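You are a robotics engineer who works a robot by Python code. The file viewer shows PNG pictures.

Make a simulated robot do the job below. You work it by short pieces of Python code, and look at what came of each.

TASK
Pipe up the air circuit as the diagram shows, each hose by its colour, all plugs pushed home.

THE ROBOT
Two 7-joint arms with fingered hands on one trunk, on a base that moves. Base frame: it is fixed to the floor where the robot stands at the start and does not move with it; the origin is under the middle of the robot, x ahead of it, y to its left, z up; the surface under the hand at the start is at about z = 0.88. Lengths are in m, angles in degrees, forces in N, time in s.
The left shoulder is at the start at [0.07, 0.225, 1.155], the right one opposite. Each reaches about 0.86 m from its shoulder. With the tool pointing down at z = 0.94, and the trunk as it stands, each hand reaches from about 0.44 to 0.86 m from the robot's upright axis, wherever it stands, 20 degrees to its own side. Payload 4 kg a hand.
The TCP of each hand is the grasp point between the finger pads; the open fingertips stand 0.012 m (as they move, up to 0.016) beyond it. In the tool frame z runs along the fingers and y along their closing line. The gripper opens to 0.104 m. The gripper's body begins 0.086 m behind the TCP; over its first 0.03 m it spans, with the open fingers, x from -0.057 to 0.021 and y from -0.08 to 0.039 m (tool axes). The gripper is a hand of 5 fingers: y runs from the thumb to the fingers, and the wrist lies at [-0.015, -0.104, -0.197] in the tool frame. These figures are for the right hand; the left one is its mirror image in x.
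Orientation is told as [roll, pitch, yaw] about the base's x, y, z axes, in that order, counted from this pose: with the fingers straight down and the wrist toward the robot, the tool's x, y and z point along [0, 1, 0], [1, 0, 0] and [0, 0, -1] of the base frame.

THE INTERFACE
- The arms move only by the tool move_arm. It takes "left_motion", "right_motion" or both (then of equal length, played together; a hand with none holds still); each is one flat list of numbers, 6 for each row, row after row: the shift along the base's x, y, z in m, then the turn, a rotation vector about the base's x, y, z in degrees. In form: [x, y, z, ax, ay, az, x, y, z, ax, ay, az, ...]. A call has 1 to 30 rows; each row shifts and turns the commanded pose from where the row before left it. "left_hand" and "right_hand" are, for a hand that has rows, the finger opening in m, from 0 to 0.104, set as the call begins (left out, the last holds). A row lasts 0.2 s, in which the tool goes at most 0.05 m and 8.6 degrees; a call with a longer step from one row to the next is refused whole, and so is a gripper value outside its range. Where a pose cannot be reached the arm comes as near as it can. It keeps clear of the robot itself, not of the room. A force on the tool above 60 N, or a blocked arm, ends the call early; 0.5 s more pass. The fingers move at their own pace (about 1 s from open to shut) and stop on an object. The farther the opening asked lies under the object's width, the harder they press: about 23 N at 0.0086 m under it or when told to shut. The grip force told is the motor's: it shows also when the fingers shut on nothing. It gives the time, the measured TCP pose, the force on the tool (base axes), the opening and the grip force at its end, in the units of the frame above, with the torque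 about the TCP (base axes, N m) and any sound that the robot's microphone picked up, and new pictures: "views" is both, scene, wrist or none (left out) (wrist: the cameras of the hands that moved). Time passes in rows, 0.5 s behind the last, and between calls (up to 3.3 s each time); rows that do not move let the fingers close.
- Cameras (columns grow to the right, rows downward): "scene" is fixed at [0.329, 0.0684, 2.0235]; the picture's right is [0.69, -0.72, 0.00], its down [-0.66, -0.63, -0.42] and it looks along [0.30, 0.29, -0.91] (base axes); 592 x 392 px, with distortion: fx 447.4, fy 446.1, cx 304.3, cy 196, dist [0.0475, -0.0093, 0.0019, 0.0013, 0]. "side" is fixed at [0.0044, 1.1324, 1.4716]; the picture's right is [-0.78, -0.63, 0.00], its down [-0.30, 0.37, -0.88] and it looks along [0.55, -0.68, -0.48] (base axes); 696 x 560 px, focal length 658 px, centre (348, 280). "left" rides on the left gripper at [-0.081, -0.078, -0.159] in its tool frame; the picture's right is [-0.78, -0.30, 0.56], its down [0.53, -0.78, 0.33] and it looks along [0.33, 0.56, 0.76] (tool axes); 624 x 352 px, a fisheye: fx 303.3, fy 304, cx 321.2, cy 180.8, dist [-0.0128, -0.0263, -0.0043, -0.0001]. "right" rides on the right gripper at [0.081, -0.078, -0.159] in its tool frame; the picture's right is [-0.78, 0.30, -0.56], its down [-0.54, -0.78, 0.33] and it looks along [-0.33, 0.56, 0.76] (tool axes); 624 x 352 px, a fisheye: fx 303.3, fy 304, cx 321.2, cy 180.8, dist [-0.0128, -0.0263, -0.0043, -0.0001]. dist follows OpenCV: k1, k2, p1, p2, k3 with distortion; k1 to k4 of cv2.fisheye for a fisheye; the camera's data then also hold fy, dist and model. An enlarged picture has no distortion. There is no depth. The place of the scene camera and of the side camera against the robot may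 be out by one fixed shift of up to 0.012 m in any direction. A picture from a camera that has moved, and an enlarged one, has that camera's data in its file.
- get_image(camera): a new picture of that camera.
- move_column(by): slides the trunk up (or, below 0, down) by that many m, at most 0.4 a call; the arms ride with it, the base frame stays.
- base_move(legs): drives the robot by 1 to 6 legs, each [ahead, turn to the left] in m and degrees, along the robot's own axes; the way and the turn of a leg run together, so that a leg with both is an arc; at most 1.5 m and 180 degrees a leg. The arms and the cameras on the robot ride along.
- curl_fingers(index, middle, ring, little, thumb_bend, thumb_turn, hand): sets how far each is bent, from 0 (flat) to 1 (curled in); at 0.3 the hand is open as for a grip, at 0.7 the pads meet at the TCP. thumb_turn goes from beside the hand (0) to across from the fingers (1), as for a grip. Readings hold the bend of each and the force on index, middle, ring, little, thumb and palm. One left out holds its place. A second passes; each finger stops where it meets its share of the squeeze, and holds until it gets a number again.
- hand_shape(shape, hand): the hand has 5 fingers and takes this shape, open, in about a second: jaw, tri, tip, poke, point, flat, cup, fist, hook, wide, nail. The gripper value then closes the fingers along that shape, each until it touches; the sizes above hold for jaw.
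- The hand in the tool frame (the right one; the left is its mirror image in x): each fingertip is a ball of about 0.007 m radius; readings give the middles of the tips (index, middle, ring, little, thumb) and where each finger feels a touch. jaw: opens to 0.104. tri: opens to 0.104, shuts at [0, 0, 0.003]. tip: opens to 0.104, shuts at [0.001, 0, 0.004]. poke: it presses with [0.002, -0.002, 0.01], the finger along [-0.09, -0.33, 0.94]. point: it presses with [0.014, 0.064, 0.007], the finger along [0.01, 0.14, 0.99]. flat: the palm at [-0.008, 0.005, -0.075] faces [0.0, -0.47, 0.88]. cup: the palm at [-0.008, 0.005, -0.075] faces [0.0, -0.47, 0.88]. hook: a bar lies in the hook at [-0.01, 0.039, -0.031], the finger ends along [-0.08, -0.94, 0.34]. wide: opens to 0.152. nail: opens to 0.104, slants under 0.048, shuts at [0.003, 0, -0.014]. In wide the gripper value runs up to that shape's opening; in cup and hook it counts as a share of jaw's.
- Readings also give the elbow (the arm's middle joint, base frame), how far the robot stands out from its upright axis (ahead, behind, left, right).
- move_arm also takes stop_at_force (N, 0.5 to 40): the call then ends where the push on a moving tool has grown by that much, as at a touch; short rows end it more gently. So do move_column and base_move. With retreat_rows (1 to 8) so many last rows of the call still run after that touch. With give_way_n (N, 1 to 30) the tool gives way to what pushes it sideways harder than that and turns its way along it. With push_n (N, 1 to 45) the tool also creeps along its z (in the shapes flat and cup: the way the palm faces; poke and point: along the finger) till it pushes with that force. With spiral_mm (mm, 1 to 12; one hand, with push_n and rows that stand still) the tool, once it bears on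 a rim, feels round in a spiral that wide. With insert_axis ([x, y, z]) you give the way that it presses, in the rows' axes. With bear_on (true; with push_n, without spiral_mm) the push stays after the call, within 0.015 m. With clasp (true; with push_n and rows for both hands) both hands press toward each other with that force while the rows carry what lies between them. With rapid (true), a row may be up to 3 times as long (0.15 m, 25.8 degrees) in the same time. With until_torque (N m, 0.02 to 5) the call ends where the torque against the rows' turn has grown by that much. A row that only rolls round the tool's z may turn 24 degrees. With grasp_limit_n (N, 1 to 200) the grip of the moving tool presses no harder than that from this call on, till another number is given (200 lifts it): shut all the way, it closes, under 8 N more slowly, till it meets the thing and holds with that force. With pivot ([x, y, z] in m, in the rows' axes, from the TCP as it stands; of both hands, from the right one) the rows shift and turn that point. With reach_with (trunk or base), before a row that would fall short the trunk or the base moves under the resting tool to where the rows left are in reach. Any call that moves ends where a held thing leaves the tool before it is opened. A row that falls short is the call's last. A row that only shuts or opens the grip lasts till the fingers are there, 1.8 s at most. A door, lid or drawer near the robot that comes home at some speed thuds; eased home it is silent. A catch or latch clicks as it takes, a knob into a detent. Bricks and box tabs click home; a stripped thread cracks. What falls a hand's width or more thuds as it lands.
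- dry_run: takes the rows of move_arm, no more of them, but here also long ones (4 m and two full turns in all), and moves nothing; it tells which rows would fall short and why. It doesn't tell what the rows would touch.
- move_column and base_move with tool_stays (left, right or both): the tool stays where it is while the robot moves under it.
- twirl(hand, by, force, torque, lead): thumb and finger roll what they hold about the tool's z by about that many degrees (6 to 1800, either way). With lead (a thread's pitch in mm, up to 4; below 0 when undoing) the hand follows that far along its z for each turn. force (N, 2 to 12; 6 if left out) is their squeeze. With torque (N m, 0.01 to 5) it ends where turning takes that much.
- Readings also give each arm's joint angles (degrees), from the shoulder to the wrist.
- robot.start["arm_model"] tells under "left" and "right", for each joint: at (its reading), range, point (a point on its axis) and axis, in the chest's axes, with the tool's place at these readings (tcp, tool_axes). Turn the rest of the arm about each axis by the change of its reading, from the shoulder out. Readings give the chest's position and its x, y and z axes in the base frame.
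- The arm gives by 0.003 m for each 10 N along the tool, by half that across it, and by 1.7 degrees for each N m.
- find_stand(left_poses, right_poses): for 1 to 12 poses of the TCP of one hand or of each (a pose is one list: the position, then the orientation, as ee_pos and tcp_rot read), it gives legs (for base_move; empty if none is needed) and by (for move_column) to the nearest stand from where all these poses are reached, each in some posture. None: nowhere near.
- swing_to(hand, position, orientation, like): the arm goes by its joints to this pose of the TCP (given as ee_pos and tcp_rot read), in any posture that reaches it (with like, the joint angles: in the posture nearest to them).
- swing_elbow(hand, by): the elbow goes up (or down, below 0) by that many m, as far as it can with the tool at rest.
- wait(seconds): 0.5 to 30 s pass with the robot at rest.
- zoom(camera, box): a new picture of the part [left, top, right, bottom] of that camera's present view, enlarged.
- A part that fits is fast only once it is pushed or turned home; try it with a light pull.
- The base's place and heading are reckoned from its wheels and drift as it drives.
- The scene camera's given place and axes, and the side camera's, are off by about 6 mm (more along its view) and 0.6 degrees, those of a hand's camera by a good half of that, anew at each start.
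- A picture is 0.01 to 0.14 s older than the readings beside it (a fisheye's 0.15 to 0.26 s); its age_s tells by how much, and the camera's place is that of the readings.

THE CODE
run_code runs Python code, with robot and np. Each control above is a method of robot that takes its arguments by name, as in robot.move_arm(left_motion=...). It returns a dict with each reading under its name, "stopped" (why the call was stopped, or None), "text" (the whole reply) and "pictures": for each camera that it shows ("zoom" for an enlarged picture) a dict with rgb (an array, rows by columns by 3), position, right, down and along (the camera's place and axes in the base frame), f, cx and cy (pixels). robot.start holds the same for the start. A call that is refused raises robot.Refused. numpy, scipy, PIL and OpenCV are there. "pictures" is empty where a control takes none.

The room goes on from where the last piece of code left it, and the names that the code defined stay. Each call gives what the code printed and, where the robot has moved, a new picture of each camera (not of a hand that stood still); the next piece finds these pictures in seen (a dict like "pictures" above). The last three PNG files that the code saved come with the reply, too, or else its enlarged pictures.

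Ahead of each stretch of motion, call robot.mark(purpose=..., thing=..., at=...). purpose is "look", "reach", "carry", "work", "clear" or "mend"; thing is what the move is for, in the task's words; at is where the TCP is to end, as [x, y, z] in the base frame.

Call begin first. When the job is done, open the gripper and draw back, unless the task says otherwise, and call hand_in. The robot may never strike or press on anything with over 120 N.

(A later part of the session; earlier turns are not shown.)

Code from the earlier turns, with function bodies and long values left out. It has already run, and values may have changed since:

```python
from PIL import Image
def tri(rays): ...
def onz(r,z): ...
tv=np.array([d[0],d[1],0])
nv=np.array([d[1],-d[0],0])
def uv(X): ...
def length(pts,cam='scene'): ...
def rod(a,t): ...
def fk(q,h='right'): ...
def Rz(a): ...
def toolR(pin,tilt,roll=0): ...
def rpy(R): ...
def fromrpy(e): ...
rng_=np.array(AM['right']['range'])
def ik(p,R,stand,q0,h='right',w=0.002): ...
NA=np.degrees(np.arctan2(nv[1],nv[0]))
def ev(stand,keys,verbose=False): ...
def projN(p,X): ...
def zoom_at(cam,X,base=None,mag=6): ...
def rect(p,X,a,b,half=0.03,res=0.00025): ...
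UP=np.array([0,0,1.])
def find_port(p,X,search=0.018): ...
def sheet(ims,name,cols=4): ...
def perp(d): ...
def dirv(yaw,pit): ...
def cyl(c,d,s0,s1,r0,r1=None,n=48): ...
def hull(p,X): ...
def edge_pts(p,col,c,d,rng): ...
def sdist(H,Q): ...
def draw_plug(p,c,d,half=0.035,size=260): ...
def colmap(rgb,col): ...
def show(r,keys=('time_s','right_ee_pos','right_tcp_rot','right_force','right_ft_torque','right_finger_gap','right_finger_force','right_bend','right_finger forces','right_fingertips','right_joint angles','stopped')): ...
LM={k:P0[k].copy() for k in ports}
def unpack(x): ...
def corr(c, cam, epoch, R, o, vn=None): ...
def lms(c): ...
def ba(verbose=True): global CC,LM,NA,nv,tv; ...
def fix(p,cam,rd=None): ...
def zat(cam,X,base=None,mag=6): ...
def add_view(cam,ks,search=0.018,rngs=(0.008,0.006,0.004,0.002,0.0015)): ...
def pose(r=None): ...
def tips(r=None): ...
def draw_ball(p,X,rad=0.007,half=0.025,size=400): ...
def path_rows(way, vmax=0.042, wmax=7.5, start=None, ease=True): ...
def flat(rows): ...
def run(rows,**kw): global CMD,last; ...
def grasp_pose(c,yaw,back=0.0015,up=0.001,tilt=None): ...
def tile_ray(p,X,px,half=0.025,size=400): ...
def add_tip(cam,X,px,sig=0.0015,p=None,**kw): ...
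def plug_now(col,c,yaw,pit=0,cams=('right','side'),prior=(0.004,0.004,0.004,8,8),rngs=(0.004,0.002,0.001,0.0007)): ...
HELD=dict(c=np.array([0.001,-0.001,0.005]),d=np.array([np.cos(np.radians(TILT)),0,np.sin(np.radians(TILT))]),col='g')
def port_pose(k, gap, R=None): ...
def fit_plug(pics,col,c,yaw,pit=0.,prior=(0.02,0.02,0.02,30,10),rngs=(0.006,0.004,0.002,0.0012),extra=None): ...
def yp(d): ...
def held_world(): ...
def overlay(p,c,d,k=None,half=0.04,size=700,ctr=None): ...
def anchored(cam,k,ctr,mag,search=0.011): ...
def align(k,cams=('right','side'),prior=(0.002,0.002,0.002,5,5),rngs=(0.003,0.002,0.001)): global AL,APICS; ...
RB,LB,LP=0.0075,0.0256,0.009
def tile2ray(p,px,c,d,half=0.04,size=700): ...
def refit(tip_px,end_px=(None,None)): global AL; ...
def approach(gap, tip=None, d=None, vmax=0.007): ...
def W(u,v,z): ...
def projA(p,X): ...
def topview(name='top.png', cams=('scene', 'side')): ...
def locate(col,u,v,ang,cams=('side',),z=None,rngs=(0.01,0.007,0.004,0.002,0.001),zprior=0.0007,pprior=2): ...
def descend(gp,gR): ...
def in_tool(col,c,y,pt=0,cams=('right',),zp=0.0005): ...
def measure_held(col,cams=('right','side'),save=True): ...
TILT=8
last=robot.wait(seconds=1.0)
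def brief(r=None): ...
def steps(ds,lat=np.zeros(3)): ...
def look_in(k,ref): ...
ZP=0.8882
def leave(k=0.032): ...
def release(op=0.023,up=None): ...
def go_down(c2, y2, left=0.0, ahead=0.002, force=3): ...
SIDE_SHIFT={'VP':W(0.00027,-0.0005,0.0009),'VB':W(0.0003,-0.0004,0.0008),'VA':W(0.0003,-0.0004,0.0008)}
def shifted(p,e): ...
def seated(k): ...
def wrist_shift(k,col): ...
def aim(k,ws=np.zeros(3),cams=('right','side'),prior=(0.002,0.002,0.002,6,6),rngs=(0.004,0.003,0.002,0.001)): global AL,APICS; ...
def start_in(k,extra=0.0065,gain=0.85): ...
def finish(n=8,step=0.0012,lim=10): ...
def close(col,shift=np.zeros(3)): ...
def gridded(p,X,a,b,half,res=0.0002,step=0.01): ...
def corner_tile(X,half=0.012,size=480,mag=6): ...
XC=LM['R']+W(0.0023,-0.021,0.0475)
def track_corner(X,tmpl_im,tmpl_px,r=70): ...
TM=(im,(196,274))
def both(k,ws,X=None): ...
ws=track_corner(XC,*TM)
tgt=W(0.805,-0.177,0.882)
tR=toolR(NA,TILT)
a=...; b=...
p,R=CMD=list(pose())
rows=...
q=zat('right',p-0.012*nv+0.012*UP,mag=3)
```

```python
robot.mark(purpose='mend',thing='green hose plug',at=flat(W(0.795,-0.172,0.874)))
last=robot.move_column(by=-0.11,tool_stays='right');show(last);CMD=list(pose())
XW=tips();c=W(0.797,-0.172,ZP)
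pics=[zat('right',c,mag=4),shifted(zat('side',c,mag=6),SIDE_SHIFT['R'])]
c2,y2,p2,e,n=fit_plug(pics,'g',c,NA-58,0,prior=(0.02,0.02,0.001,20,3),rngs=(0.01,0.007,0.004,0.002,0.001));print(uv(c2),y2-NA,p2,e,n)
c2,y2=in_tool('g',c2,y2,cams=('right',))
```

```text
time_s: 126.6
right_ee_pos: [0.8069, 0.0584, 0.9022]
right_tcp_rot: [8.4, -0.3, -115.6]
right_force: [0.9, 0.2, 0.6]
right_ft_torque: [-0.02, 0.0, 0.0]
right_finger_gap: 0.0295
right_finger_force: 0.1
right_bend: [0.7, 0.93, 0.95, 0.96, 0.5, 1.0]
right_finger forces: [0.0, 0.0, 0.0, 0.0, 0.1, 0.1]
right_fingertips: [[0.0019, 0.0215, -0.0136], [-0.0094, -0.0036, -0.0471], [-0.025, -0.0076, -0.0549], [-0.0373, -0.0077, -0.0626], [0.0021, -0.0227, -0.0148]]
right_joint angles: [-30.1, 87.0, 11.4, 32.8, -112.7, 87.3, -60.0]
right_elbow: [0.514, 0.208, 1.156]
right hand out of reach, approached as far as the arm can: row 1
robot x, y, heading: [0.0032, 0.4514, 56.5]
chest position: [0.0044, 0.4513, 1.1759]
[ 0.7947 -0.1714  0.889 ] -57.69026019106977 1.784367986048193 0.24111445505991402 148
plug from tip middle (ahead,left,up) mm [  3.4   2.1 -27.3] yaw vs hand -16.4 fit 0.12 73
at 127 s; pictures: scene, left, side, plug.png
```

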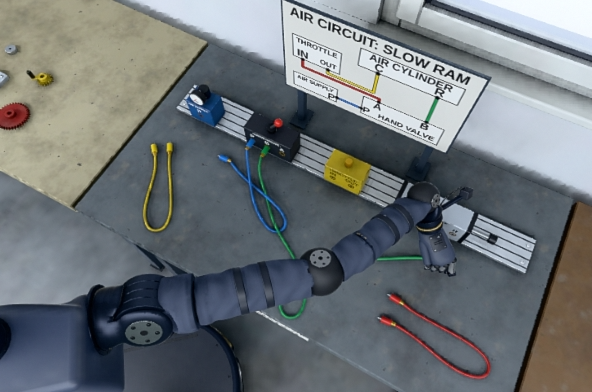

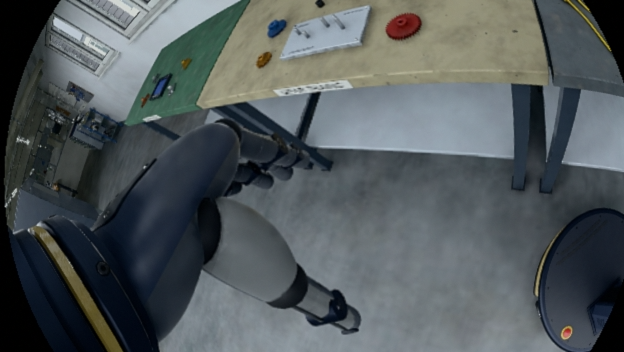

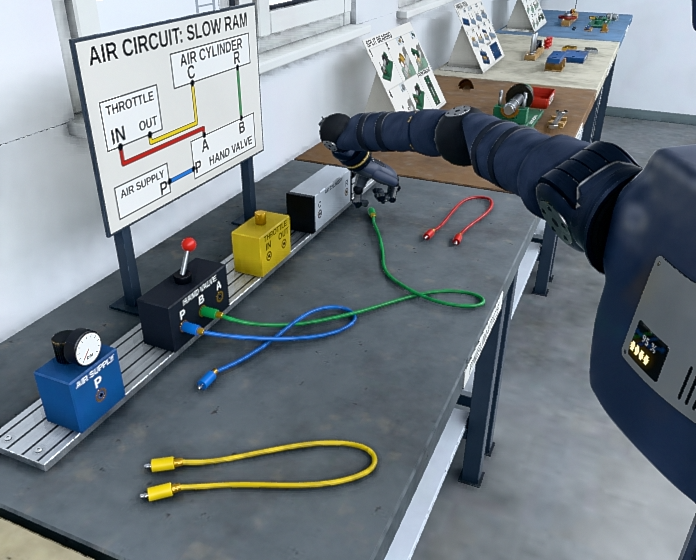

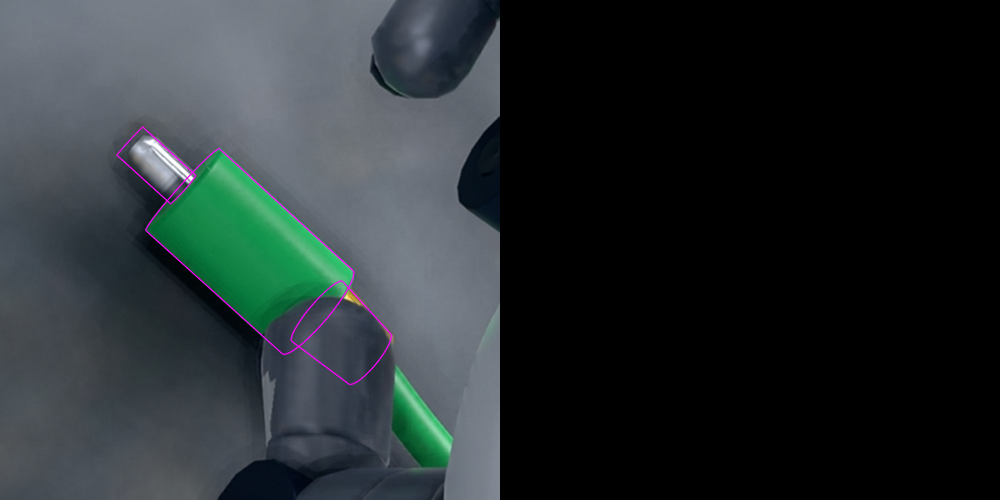

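```python
def cmd_offset():
    t=robot.dry_run(right_motion=[0]*6)['text'];import re,ast
    T=np.array(ast.literal_eval(t[t.index('[['):t.rindex(']]')+2]));a,b=tips();return (T[0]+T[4])/2-(a+b)/2
print(cmd_offset())
for ang,tl in [(-56,11),(-52,11),(-48,11),(-44,11),(-48,8)]:
    gp,gR=grasp_pose(c2,NA+ang,back=0.003,up=-0.002,tilt=tl)
    rows=path_rows([(gp+0.015*UP,gR),(gp,gR)],vmax=0.005,wmax=4)
    print(ang,tl,robot.dry_run(right_motion=flat(rows))['text'].split('\n')[0])
```

```text
[-0.0006  0.0004 -0.    ]
-56 11 right hand would fall short: row 5 (row 5: the arm is stretched; short by 0.003 m and 2.0 degrees; the last pose is in reach with the trunk moved by -0.1 m; with reach_with the robot looks for a place from which the rows are in reach)
-52 11 every row is in reach
-48 11 every row is in reach
-44 11 every row is in reach
-48 8 every row is in reach
at 127 s; pictures: scene, side
```

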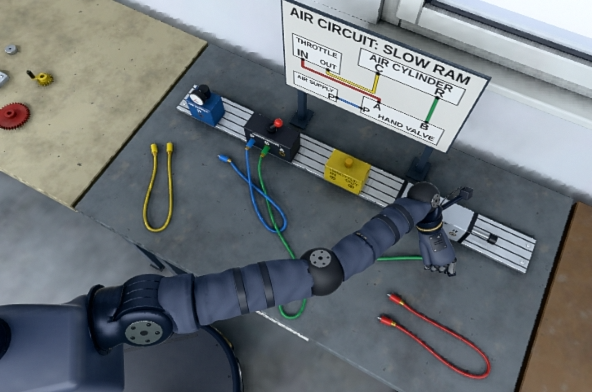

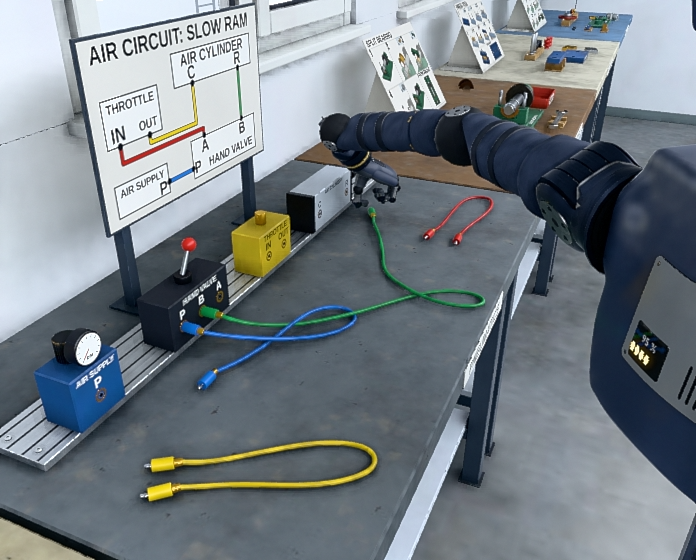

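```python
TILT=10
gp,gR=grasp_pose(c2,NA-49,back=0.003,up=-0.003)
rows=path_rows([(gp+0.017*UP,gR),(gp,gR)],vmax=0.004,wmax=3,ease=False)
run(rows,stop_at_force=3.5);brief();print(last['right_joint angles'])
c2,y2=in_tool('g',c2,y2,cams=('right',))
```

```text
t 129.3 uv [ 793.1 -168.5  873.9] F uvz [-1.2 -1.   0.5] gap 0.0301 grip 0.0 ff [0.0, 0.1, 0.0, 0.0, 0.4, 0.2]
   tips [  1.9  21.5 -13.6] [  2.1 -22.7 -14.8] touch [None, None, None, None, [-0.0025, -0.0255, -0.0071]] | stopped: stopped in row 8 (right hand): the force on the tool changed by as much as was asked; the commanded pose now lies on the row's line, as far along as the tool got
[25.6, 77.0, -16.2, 17.4, -140.8, 89.2, -61.5]
plug from tip middle (ahead,left,up) mm [2.4 1.  1.3] yaw vs hand -9.1 fit 0.15 86
at 129 s; pictures: scene, right, side, plug.png
```

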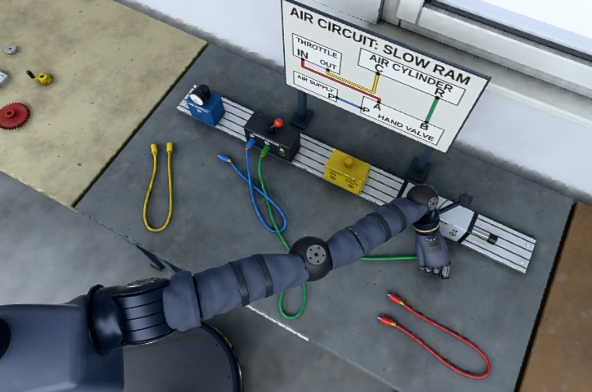

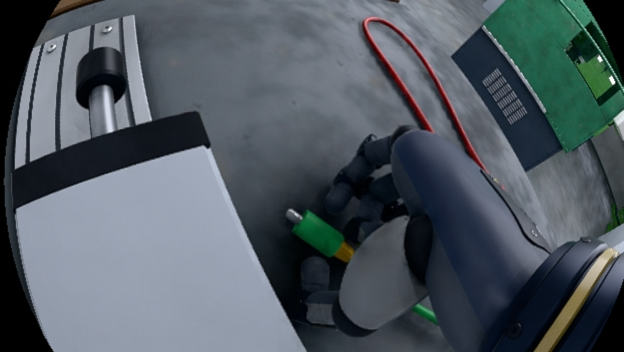

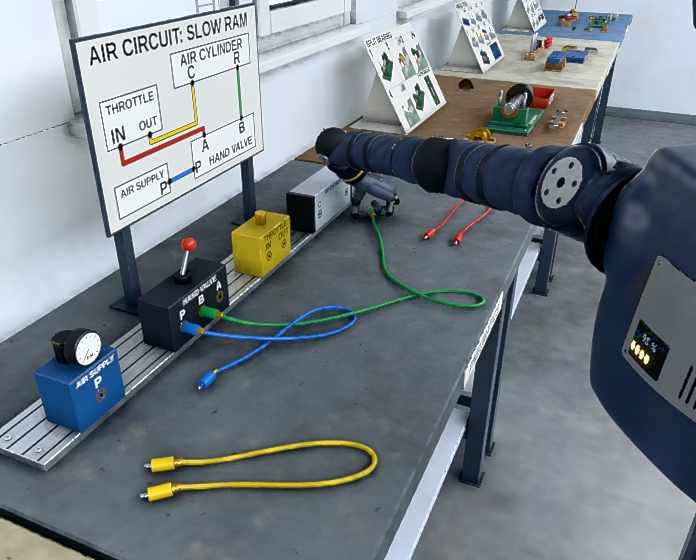

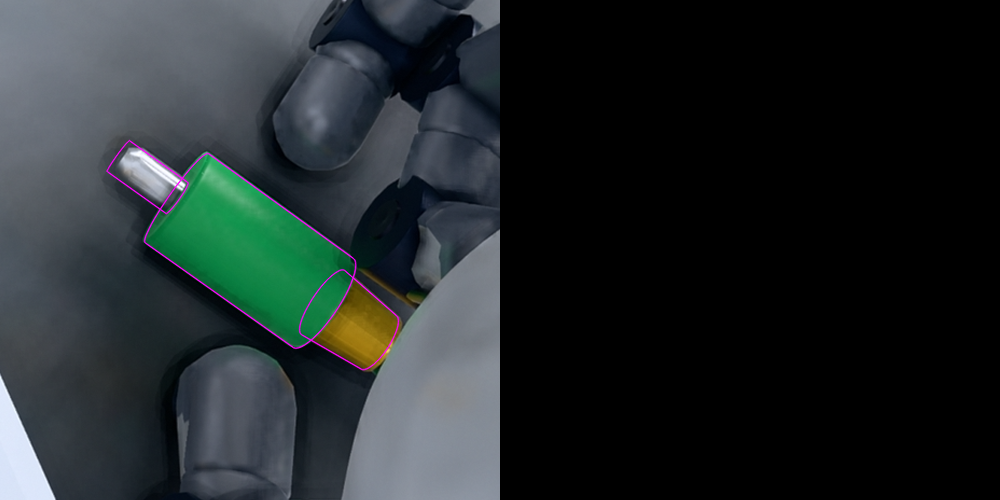

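```python
close('g',-0.0009*UP)
pp,pR=port_pose('R',0.011);print(uv(pp),rpy(pR))
p,R=CMD
way=[(p+0.018*UP,toolR(NA-44,TILT)),(pp-0.014*nv,toolR(NA-8,TILT)),(pp,pR)]
rows=path_rows(way,vmax=0.012,wmax=7)
dr=robot.dry_run(right_motion=flat(np.r_[rows,[np.r_[0.028*nv,0,0,0]]]))['text'];print(dr.split('\n')[0])
if 'every row is in reach' in dr and last['right_finger_force']>20:
    robot.mark(purpose='carry',thing='green hose plug to air cylinder port R',at=flat(port_pose('R',-LP)[0]))
    run(rows);brief();print(last['right_joint angles'],last['right_tcp_rot'])
    ws=track_corner(XC,*TM);aim('R',ws,prior=(0.003,0.003,0.003,6,6))
```

```text
t 131.2 uv [ 792.8 -168.3  872.9] F uvz [ 0.1 -0.3  1.2] gap 0.0084 grip 23.1 ff [23.2, 0.0, 0.0, 0.0, 21.9, 0.0]
   tips [  2.3   9.4 -14.2] [  2.9 -12.8 -15.8] touch [[0.0039, 0.0071, -0.0144], None, None, None, [0.0022, -0.009, -0.0153]] | stopped: None
held {'c': array([ 0.0046,  0.    , -0.0152]), 'd': array([0.9856, 0.0548, 0.1602]), 'col': 'g'} pitch 0.8 fit 0.17 68
[ 0.8235 -0.1761  0.9114] [  9.2319   0.0211 -70.5861]
every row is in reach
t 134.0 uv [ 822.8 -176.6  910.4] F uvz [-0.1  0.4 -0.3] gap 0.0078 grip 22.7 ff [20.8, 0.0, 0.1, 0.1, 21.2, 0.1]
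   tips [  2.3   9.4 -14.2] [  2.9 -12.8 -15.8] touch [[0.004, 0.0056, -0.0138], None, None, None, [0.003, -0.0093, -0.0154]] | stopped: None
[-4.3, 107.9, -67.8, 54.5, -66.9, 35.9, -87.4] [9.1, -0.1, -70.6]
corner match 0.99 (179, 223)
wrist shift [-3.  -0.6  0.8]
tip-port [-11.4  -0.9   2.3] yaw -1.2 pitch 3.2 fit 0.1 100 vs model [0.3 0.  2. ]
at 134 s; pictures: scene, right, side, held.png, corner.png, plug.png
```

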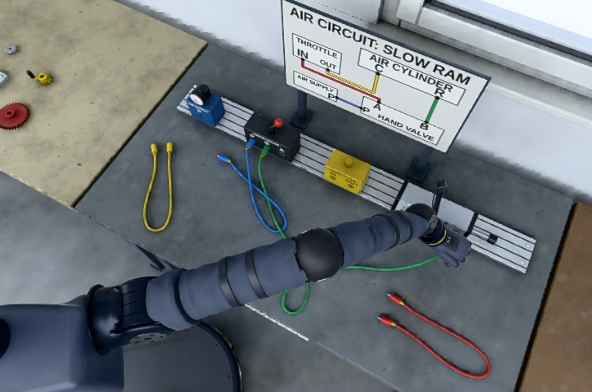

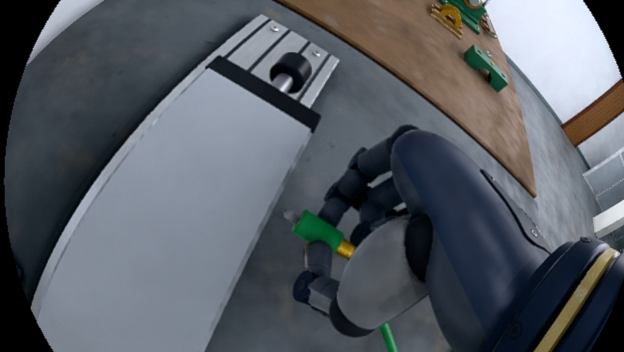

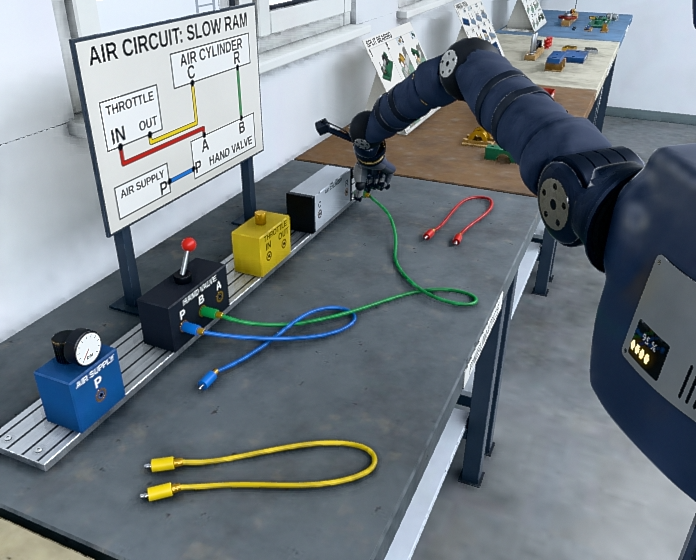

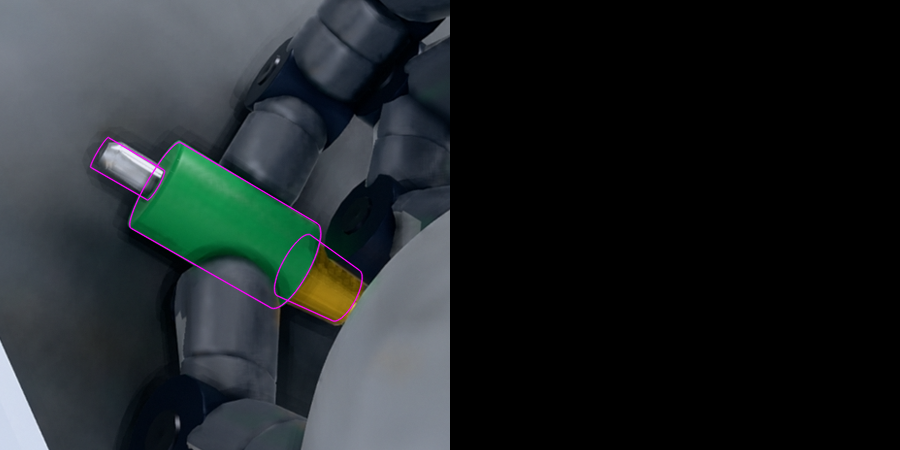

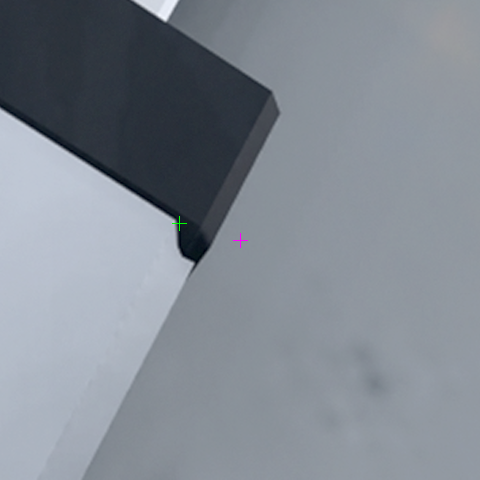

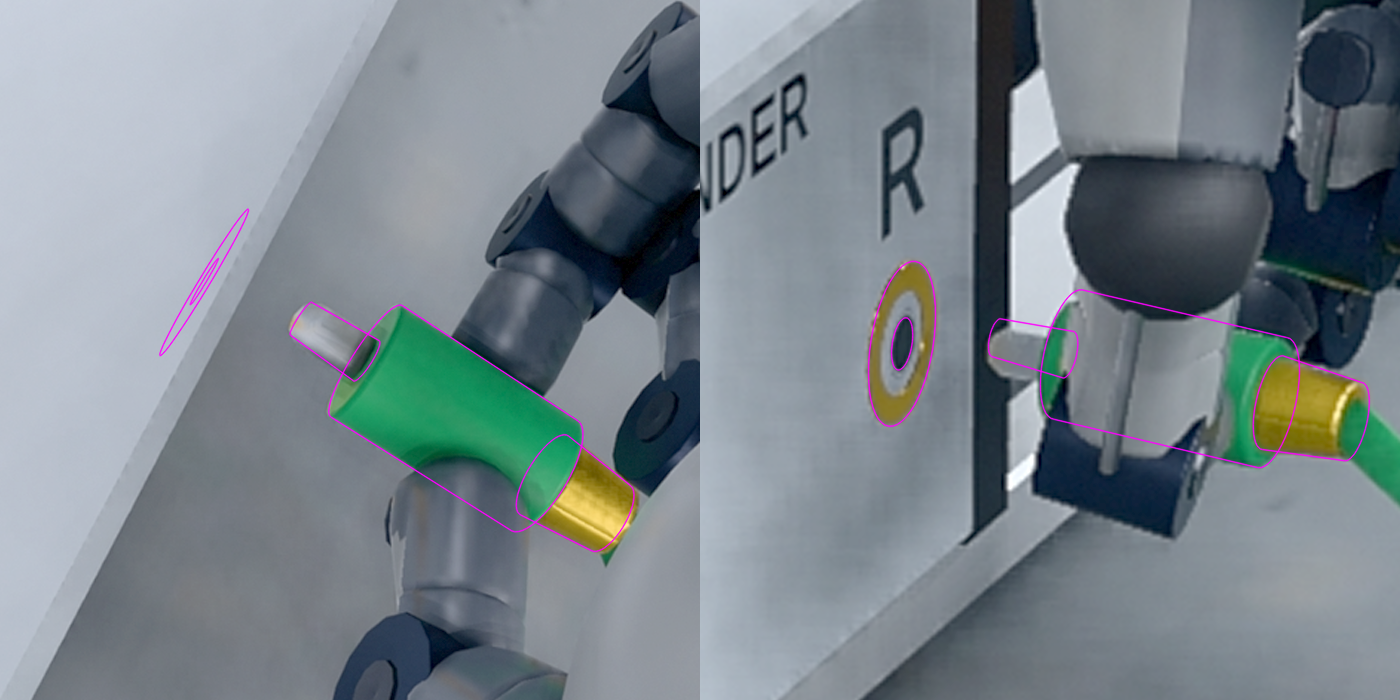

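```python
refit([(297,320),(294,351)],[None,(655,420)])
robot.mark(purpose='work',thing='green hose plug into air cylinder port R',at=flat(port_pose('R',-LP)[0]))
approach(0.004,d=dirv(NA,yp(AL['d'])[1]*0.7),vmax=0.005);brief()
ws=track_corner(XC,*TM);aim('R',ws,prior=(0.003,0.003,0.003,6,6))
```

```text
tip by rays [-11.2  -1.1   0.7] [0.0002, 0.0002]
tip-port (u,v,z) mm [-11.2  -1.1   0.7] yaw err -0.6 pitch 1.1 fit 0.18 99
t 134.6 uv [ 830.1 -175.4  911.3] F uvz [-1.1  1.4  0.3] gap 0.0078 grip 23.3 ff [20.9, 0.1, 0.0, 0.1, 21.0, 0.1]
   tips [  2.3   9.4 -14.2] [  2.9 -12.8 -15.8] touch [[0.0041, 0.0057, -0.0142], None, None, None, [0.0027, -0.0083, -0.0164]] | stopped: None
corner match 0.99 (195, 243)
wrist shift [-1.8 -0.8  1.1]
tip-port [-3.6  0.1  1.3] yaw -1.0 pitch 2.9 fit 0.05 99 vs model [ 0.1  0.6 -1.1]
at 135 s; pictures: scene, right, side, corner.png, plug.png
```

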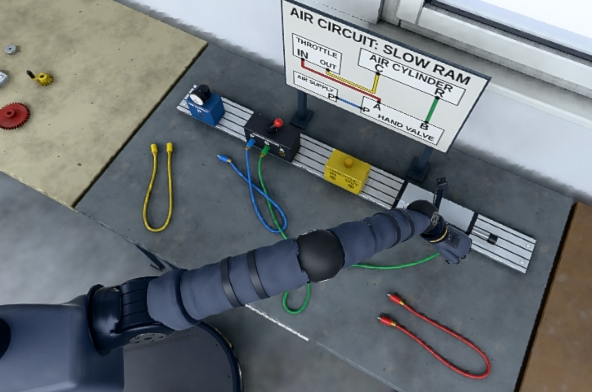

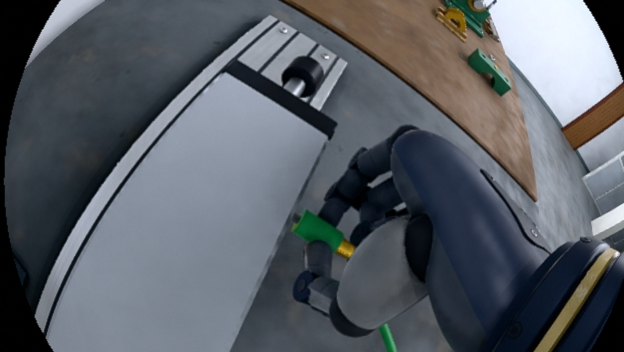

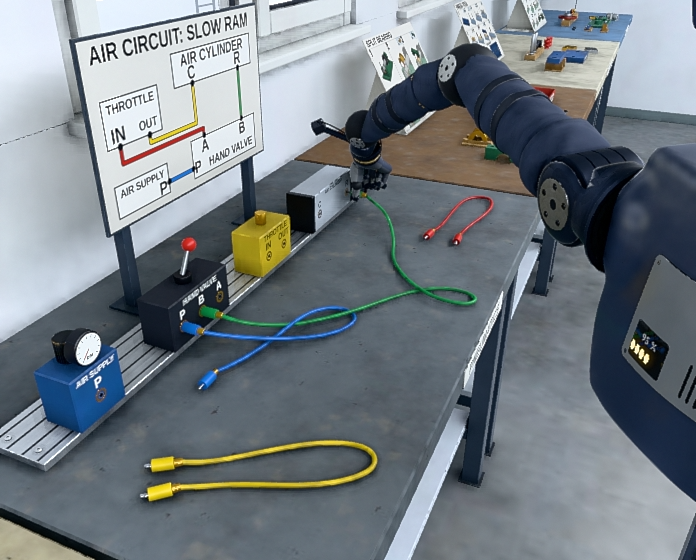

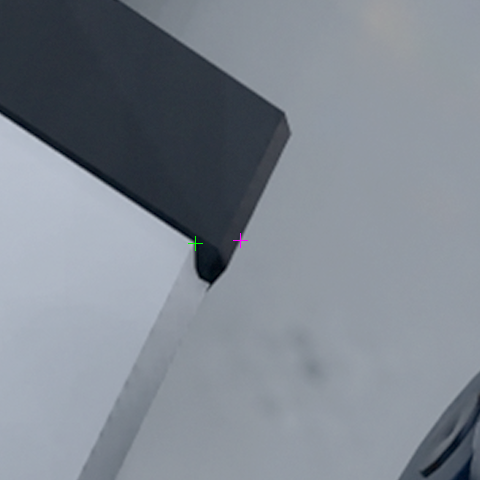

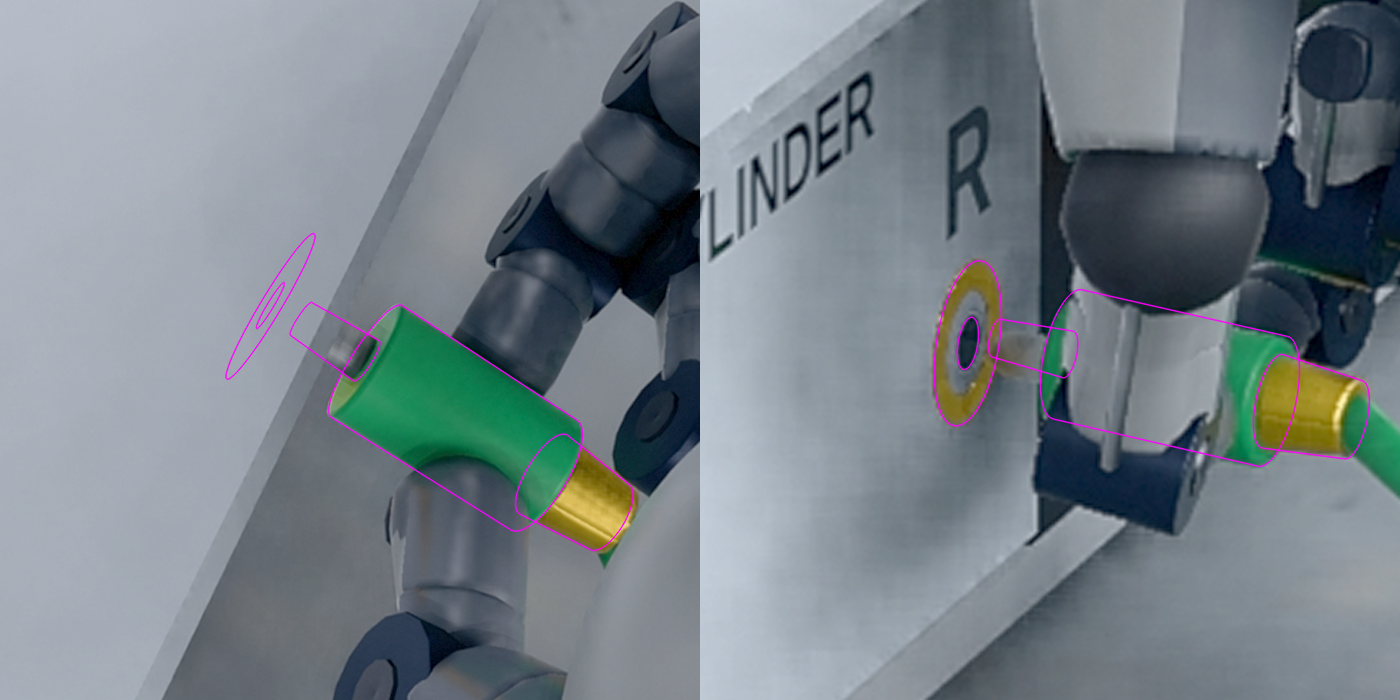

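```python
def snapped(r): return 'snap' in r['text'] or 'click' in r['text']
def push_home(gap,kv=0.0,lat=np.zeros(3),fmax=19,n=5):
    # straight to the catch, then on by short stretches; side load is steered out between them
    run(steps([gap/2+0.0005]*2+[0.0012]*5,lat)+[np.zeros(6)]*2,stop_at_force=12);brief()
    for i in range(n):
        if last['stopped'] and 'left the tool' in last['stopped']: return False
        F=uv(np.array(last.get('right_mean force',last['right_force'])))
        if snapped(last): break
        if -F[0]>fmax: return False
        l=np.clip(F[1]/3.5,-1.2,1.2)*0.001*tv+np.clip(F[2]/6,-0.5,0.5)*0.001*UP
        rows=[np.r_[0.0013*nv+0.0013*kv*tv+l/3,0,0,0]]*3+[np.zeros(6)]*2
        run(rows,stop_at_force=10);brief()
    return snapped(last)
ok=push_home(0.0036,kv=0.3,lat=0.0003*tv);print(ok)
aim('R',ws,cams=('side',),prior=(0.005,0.0005,0.001,2,3),rngs=(0.006,0.004,0.002,0.001))
```

```text
t 136.7 uv [ 838.4 -176.4  910.3] F uvz [-6.2 -0.1 -0.6] gap 0.0077 grip 23.0 ff [21.7, 0.0, 0.1, 0.1, 21.7, 0.1]
   tips [  2.3   9.4 -14.2] [  2.2 -12.7 -16. ] touch [[0.0041, 0.0052, -0.0139], None, None, None, [0.0018, -0.0093, -0.0157]] | stopped: None
t 137.9 uv [ 839.1 -176.5  909.6] F uvz [-10.5  -1.5  -0.2] gap 0.0077 grip 23.1 ff [22.3, 0.0, 0.0, 0.0, 21.3, 0.1]
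   tips [  2.3   9.4 -14.2] [  1.1 -13.  -16.1] touch [[0.0041, 0.0059, -0.0136], None, None, None, [0.0011, -0.009, -0.0161]] | stopped: None
t 139.1 uv [ 843.6 -175.9  910.2] F uvz [-11.2  -2.3  -0.3] gap 0.0077 grip 22.4 ff [22.9, 0.0, 0.1, 0.1, 20.1, 0.0]
   tips [  2.3   9.4 -14.2] [  1.1 -13.  -16.1] touch [[0.0038, 0.0061, -0.0134], None, None, None, [0.0008, -0.0084, -0.0161]] | stopped: None
   >> heard: snap
True
tip-port [ 8.6 -0.3  0.1] yaw -0.3 pitch 0.3 fit 0.12 28 vs model [-1.2  0.4 -0.2]
at 139 s; pictures: scene, right, side, plug.png
```

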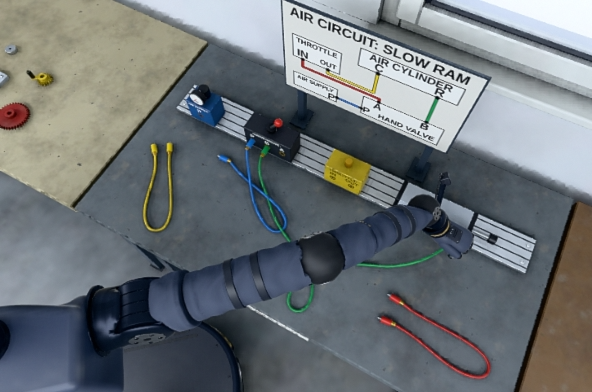

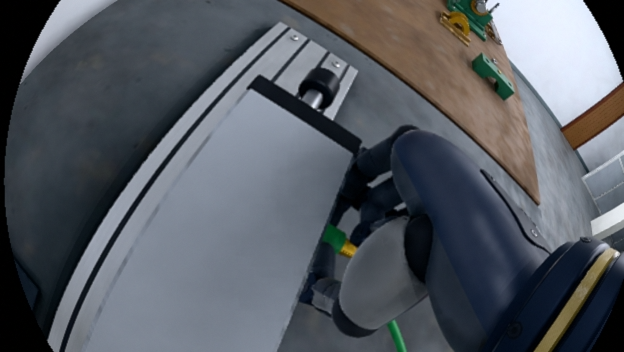

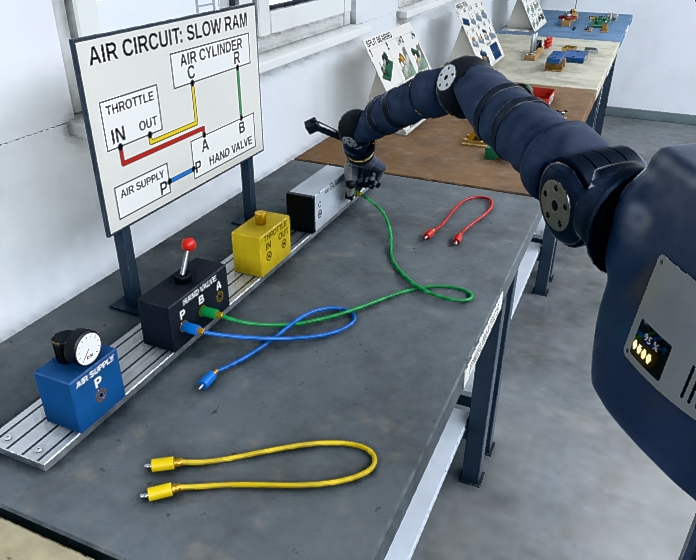

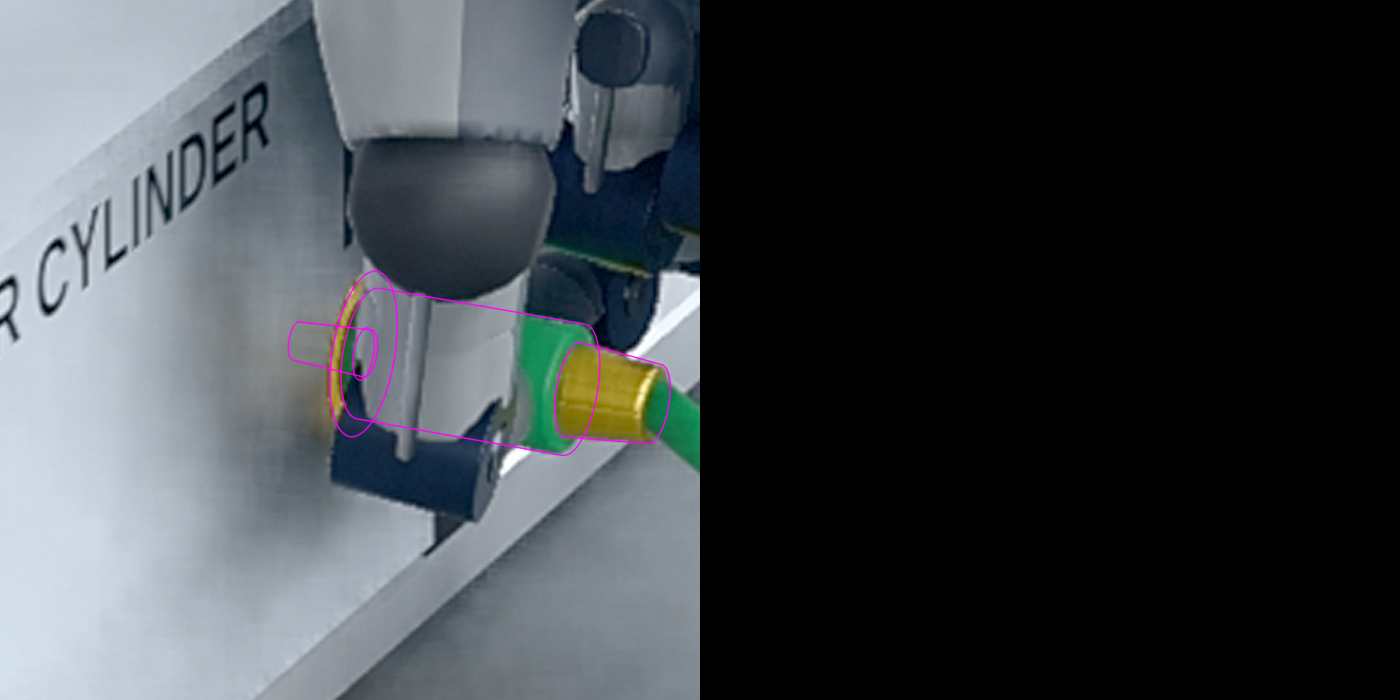

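```python
def ease():
    F=uv(np.array(last.get('right_mean force',last['right_force'])))
    run([np.r_[(F[0]*0.00055)*nv+F[1]*0.0005*tv,0,0,0]]);brief()
ease();release(0.024)
topview()
q=zat('side',LM['R']-0.01*nv,mag=8);Image.fromarray(q['rgb']).save('s.png')
```

```text
t 139.6 uv [ 842.5 -175.   910.1] F uvz [-1.5 -3.1  0.8] gap 0.0077 grip 22.7 ff [23.1, 0.1, 0.0, 0.0, 19.5, 0.0]
   tips [  2.3   9.4 -14.2] [  2.8 -12.9 -16. ] touch [[0.0035, 0.0063, -0.0144], None, None, None, [0.0016, -0.0091, -0.0166]] | stopped: None
t 141.1 uv [ 821.8 -175.   939.5] F uvz [-0.2  0.8 -0.2] gap 0.0249 grip 0.0 ff [0.0, 0.1, 0.1, 0.0, 0.0, 0.0]
   tips [  2.3  20.4 -13.6] [  3.  -20.1 -14.5] touch None | stopped: None
at 141 s; pictures: scene, right, side, top.png, s.png
```

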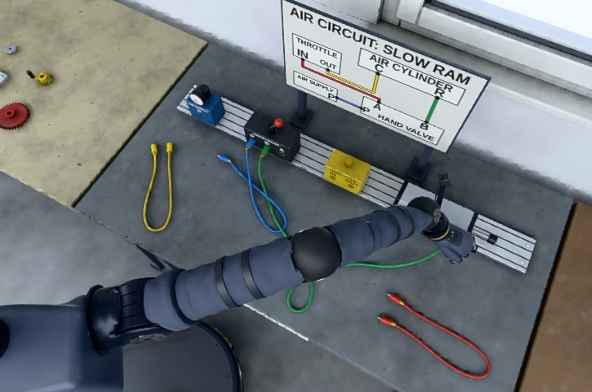

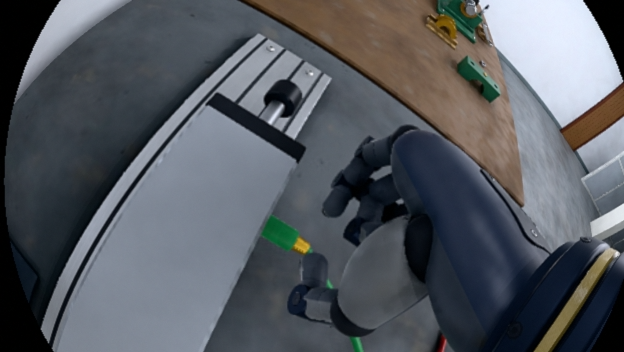

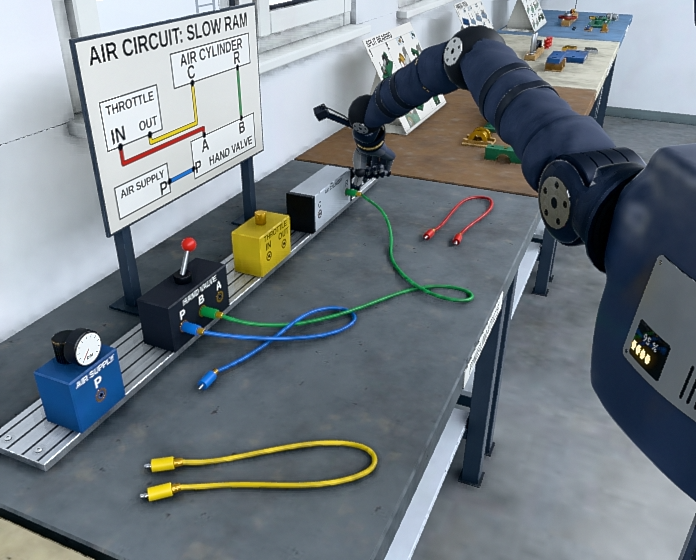

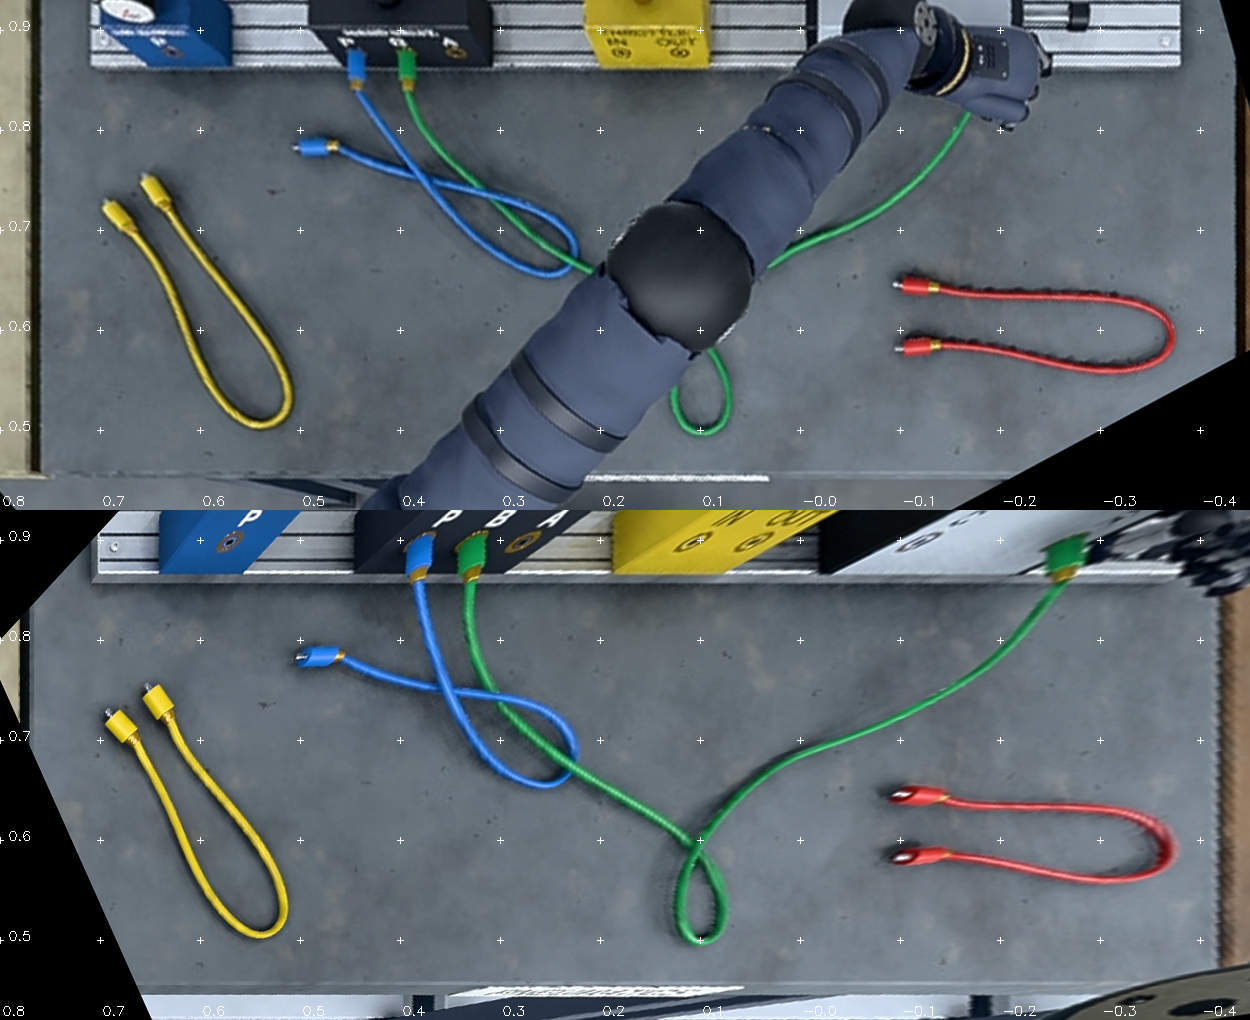

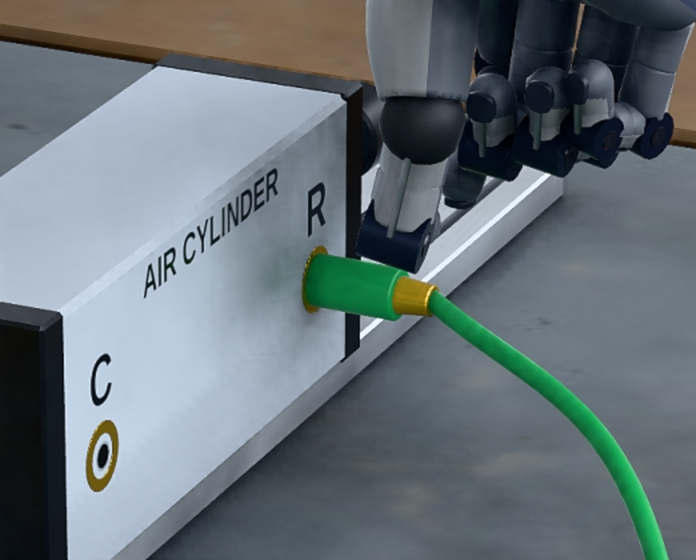

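```python
cr2,yr2,_=locate('r',0.583,-0.118,92,('side','scene'))
cr,yr,_=locate('r',0.643,-0.117,87,('side','scene'))
TILT=9
gp,gR=grasp_pose(cr,yr,back=0.003,up=0.0)
way=[(W(0.76,-0.16,0.955),toolR(NA+22,TILT)),(gp+0.05*UP+0.015*nv,toolR(yr-14,TILT)),(gp+0.026*UP,gR)]
rows=path_rows(way,vmax=0.028,wmax=8)
dr=robot.dry_run(right_motion=flat(np.r_[rows,[[0,0,-0.03,0,0,0]]]))['text'];print(dr.split('\n')[0])
if 'every row is in reach' in dr:
    robot.mark(purpose='reach',thing='red hose plug',at=flat(gp))
    run(rows);brief();print(last['right_joint angles'])
    c2,y2=in_tool('r',cr,yr,cams=('right',))
```

```text
plug uv [ 0.5839 -0.117   0.8879] ang 95.1 pitch 0.2 fit 0.15 167
plug uv [ 0.6446 -0.1156  0.8877] ang 84.8 pitch 0.4 fit 0.22 175
right hand would fall short: row 9, 10, 11, 12 (row 9: joint 7 at its end (1 is at the shoulder); short by 0.004 m and 2.0 degrees; another posture of the arm reaches the last pose; with reach_with the robot looks for a place from which the rows are in reach)
at 141 s; pictures: scene, side, plug.png
```

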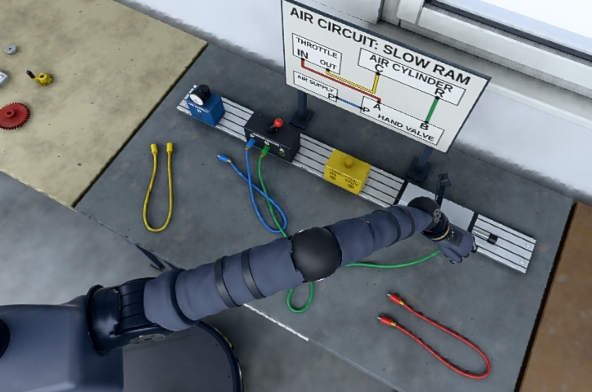

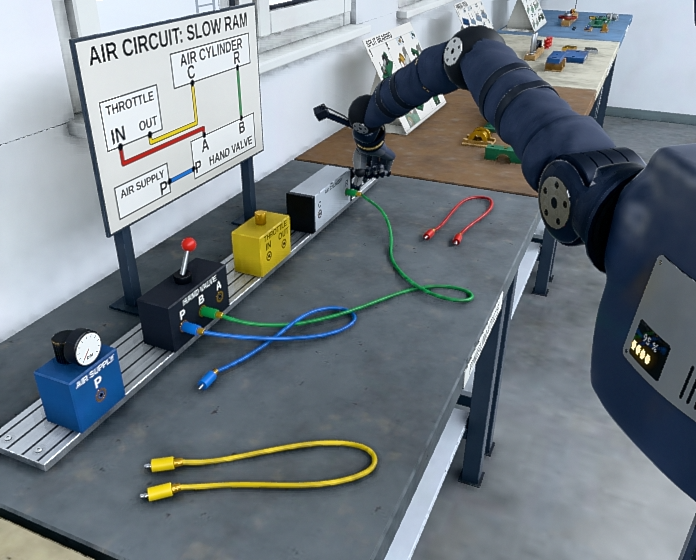

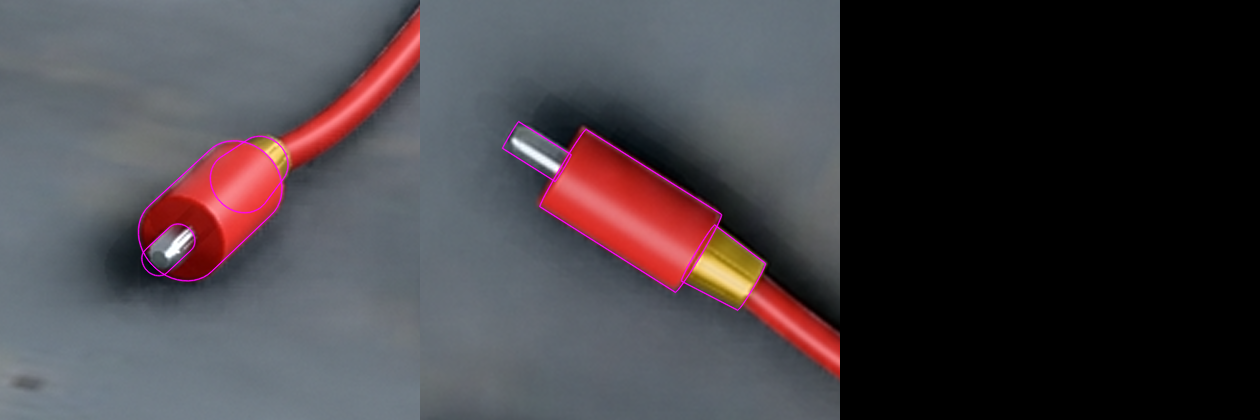

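```python
def stand_now():
    ch=last['chest position'];return (ch[0],ch[1],56.4,ch[2])
def postures(p,R,n=40,seed=0,stand=None):
    st=stand or stand_now();g=np.random.default_rng(seed);out=[]
    for i in range(n):
        q0=g.uniform(rng_[:,0]+10,rng_[:,1]-10);q,e,m=ik(p,R,st,q0,w=0.00002)
        if e<0.001 and m>3:
            el=Rz(st[2])@fk(q)[2][3]+np.array([st[0],st[1],st[3]]);out.append((np.round(q).astype(int),np.round(uv(el),2),round(m)))
    out.sort(key=lambda o:(np.sign(o[0][5]),o[0][4]))
    return out
for o in postures(gp,gR,45): print(*o)
print(last['right_joint angles'],uv(np.array(last['right_elbow'])))
```

```text
[  52  129 -122   80 -154  -30  -87] [ 0.38 -0.    1.29] 10
[  42  125 -123   80 -135  -34  -99] [0.41 0.01 1.3 ] 22
[  39  124 -123   80 -131  -36 -101] [0.42 0.01 1.3 ] 23
[  28  120 -122   80 -117  -42 -108] [0.46 0.03 1.3 ] 25
[  13  116 -119   80 -104  -50 -112] [0.5  0.05 1.3 ] 28
[ 162   70   73   80  -87  -64 -114] [0.55 0.08 1.27] 8
[ 128   71   91   80  -74  -76 -112] [0.59 0.1  1.23] 39
[ 108   71  101   80  -67  -82 -110] [0.6  0.12 1.2 ] 33
[  93   69  109   80  -61  -87 -107] [0.61 0.13 1.18] 28
[  40   56  123   80  -26 -107  -87] [0.59 0.15 1.04] 8
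[   3   42  116   80   18 -109  -57] [0.48 0.13 0.94] 6
[  -2   40  114   80   24 -107  -52] [0.46 0.12 0.94] 8
[ 165  144  -71   80   40 -101  -42] [0.41 0.1  0.93] 3
[-31  33 101  80  57 -90 -32] [0.35 0.06 0.95] 25
[-33  33 100  80  59 -89 -31] [0.34 0.06 0.95] 26
[  -9   38  111   80 -147  104  134] [0.43 0.11 0.93] 11
[ -20   35  106   80 -134   98  142] [0.39 0.09 0.94] 17
[ -49   31   91   80 -105   75  154] [0.29 0.03 1.  ] 17
[ -50   31   91   80 -104   75  155] [0.29 0.03 1.  ] 16
[-62  32  84  80 -92  64 156] [0.27 0.   1.05] 4
[  86  141 -112   80  -52   37  145] [ 0.28 -0.02  1.19] 6
[  75  138 -116   80  -30   31  132] [ 0.31 -0.02  1.23] 9
[  33  122 -123   80   57   39   74] [0.44 0.02 1.3 ] 24
[   8  115 -118   80   79   52   67] [0.5  0.05 1.3 ] 29
[165  69  71  80  91  63  66] [0.55 0.07 1.27] 5
[ -19  110 -107   80   93   64   66] [0.55 0.08 1.27] 37
[158  70  75  80  94  65  66] [0.56 0.08 1.27] 12
[128  71  91  80 105  76  68] [0.59 0.1  1.23] 39
[124  71  93  80 107  77  68] [0.59 0.11 1.22] 38
[120  71  95  80 108  78  69] [0.59 0.11 1.22] 37
[116  71  97  80 110  80  69] [0.6  0.11 1.21] 35
[100  70 105  80 116  85  72] [0.6  0.12 1.19] 30
[ 69  65 118  80 131  96  79] [0.61 0.14 1.12] 19
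[ 45  58 123  80 149 105  90] [0.59 0.15 1.06] 10
[-2.3, 110.9, -68.1, 55.3, -65.1, 38.9, -90.5] [0.5399 0.0698 1.2787]
at 141 s; pictures: none, as the robot has not moved
```

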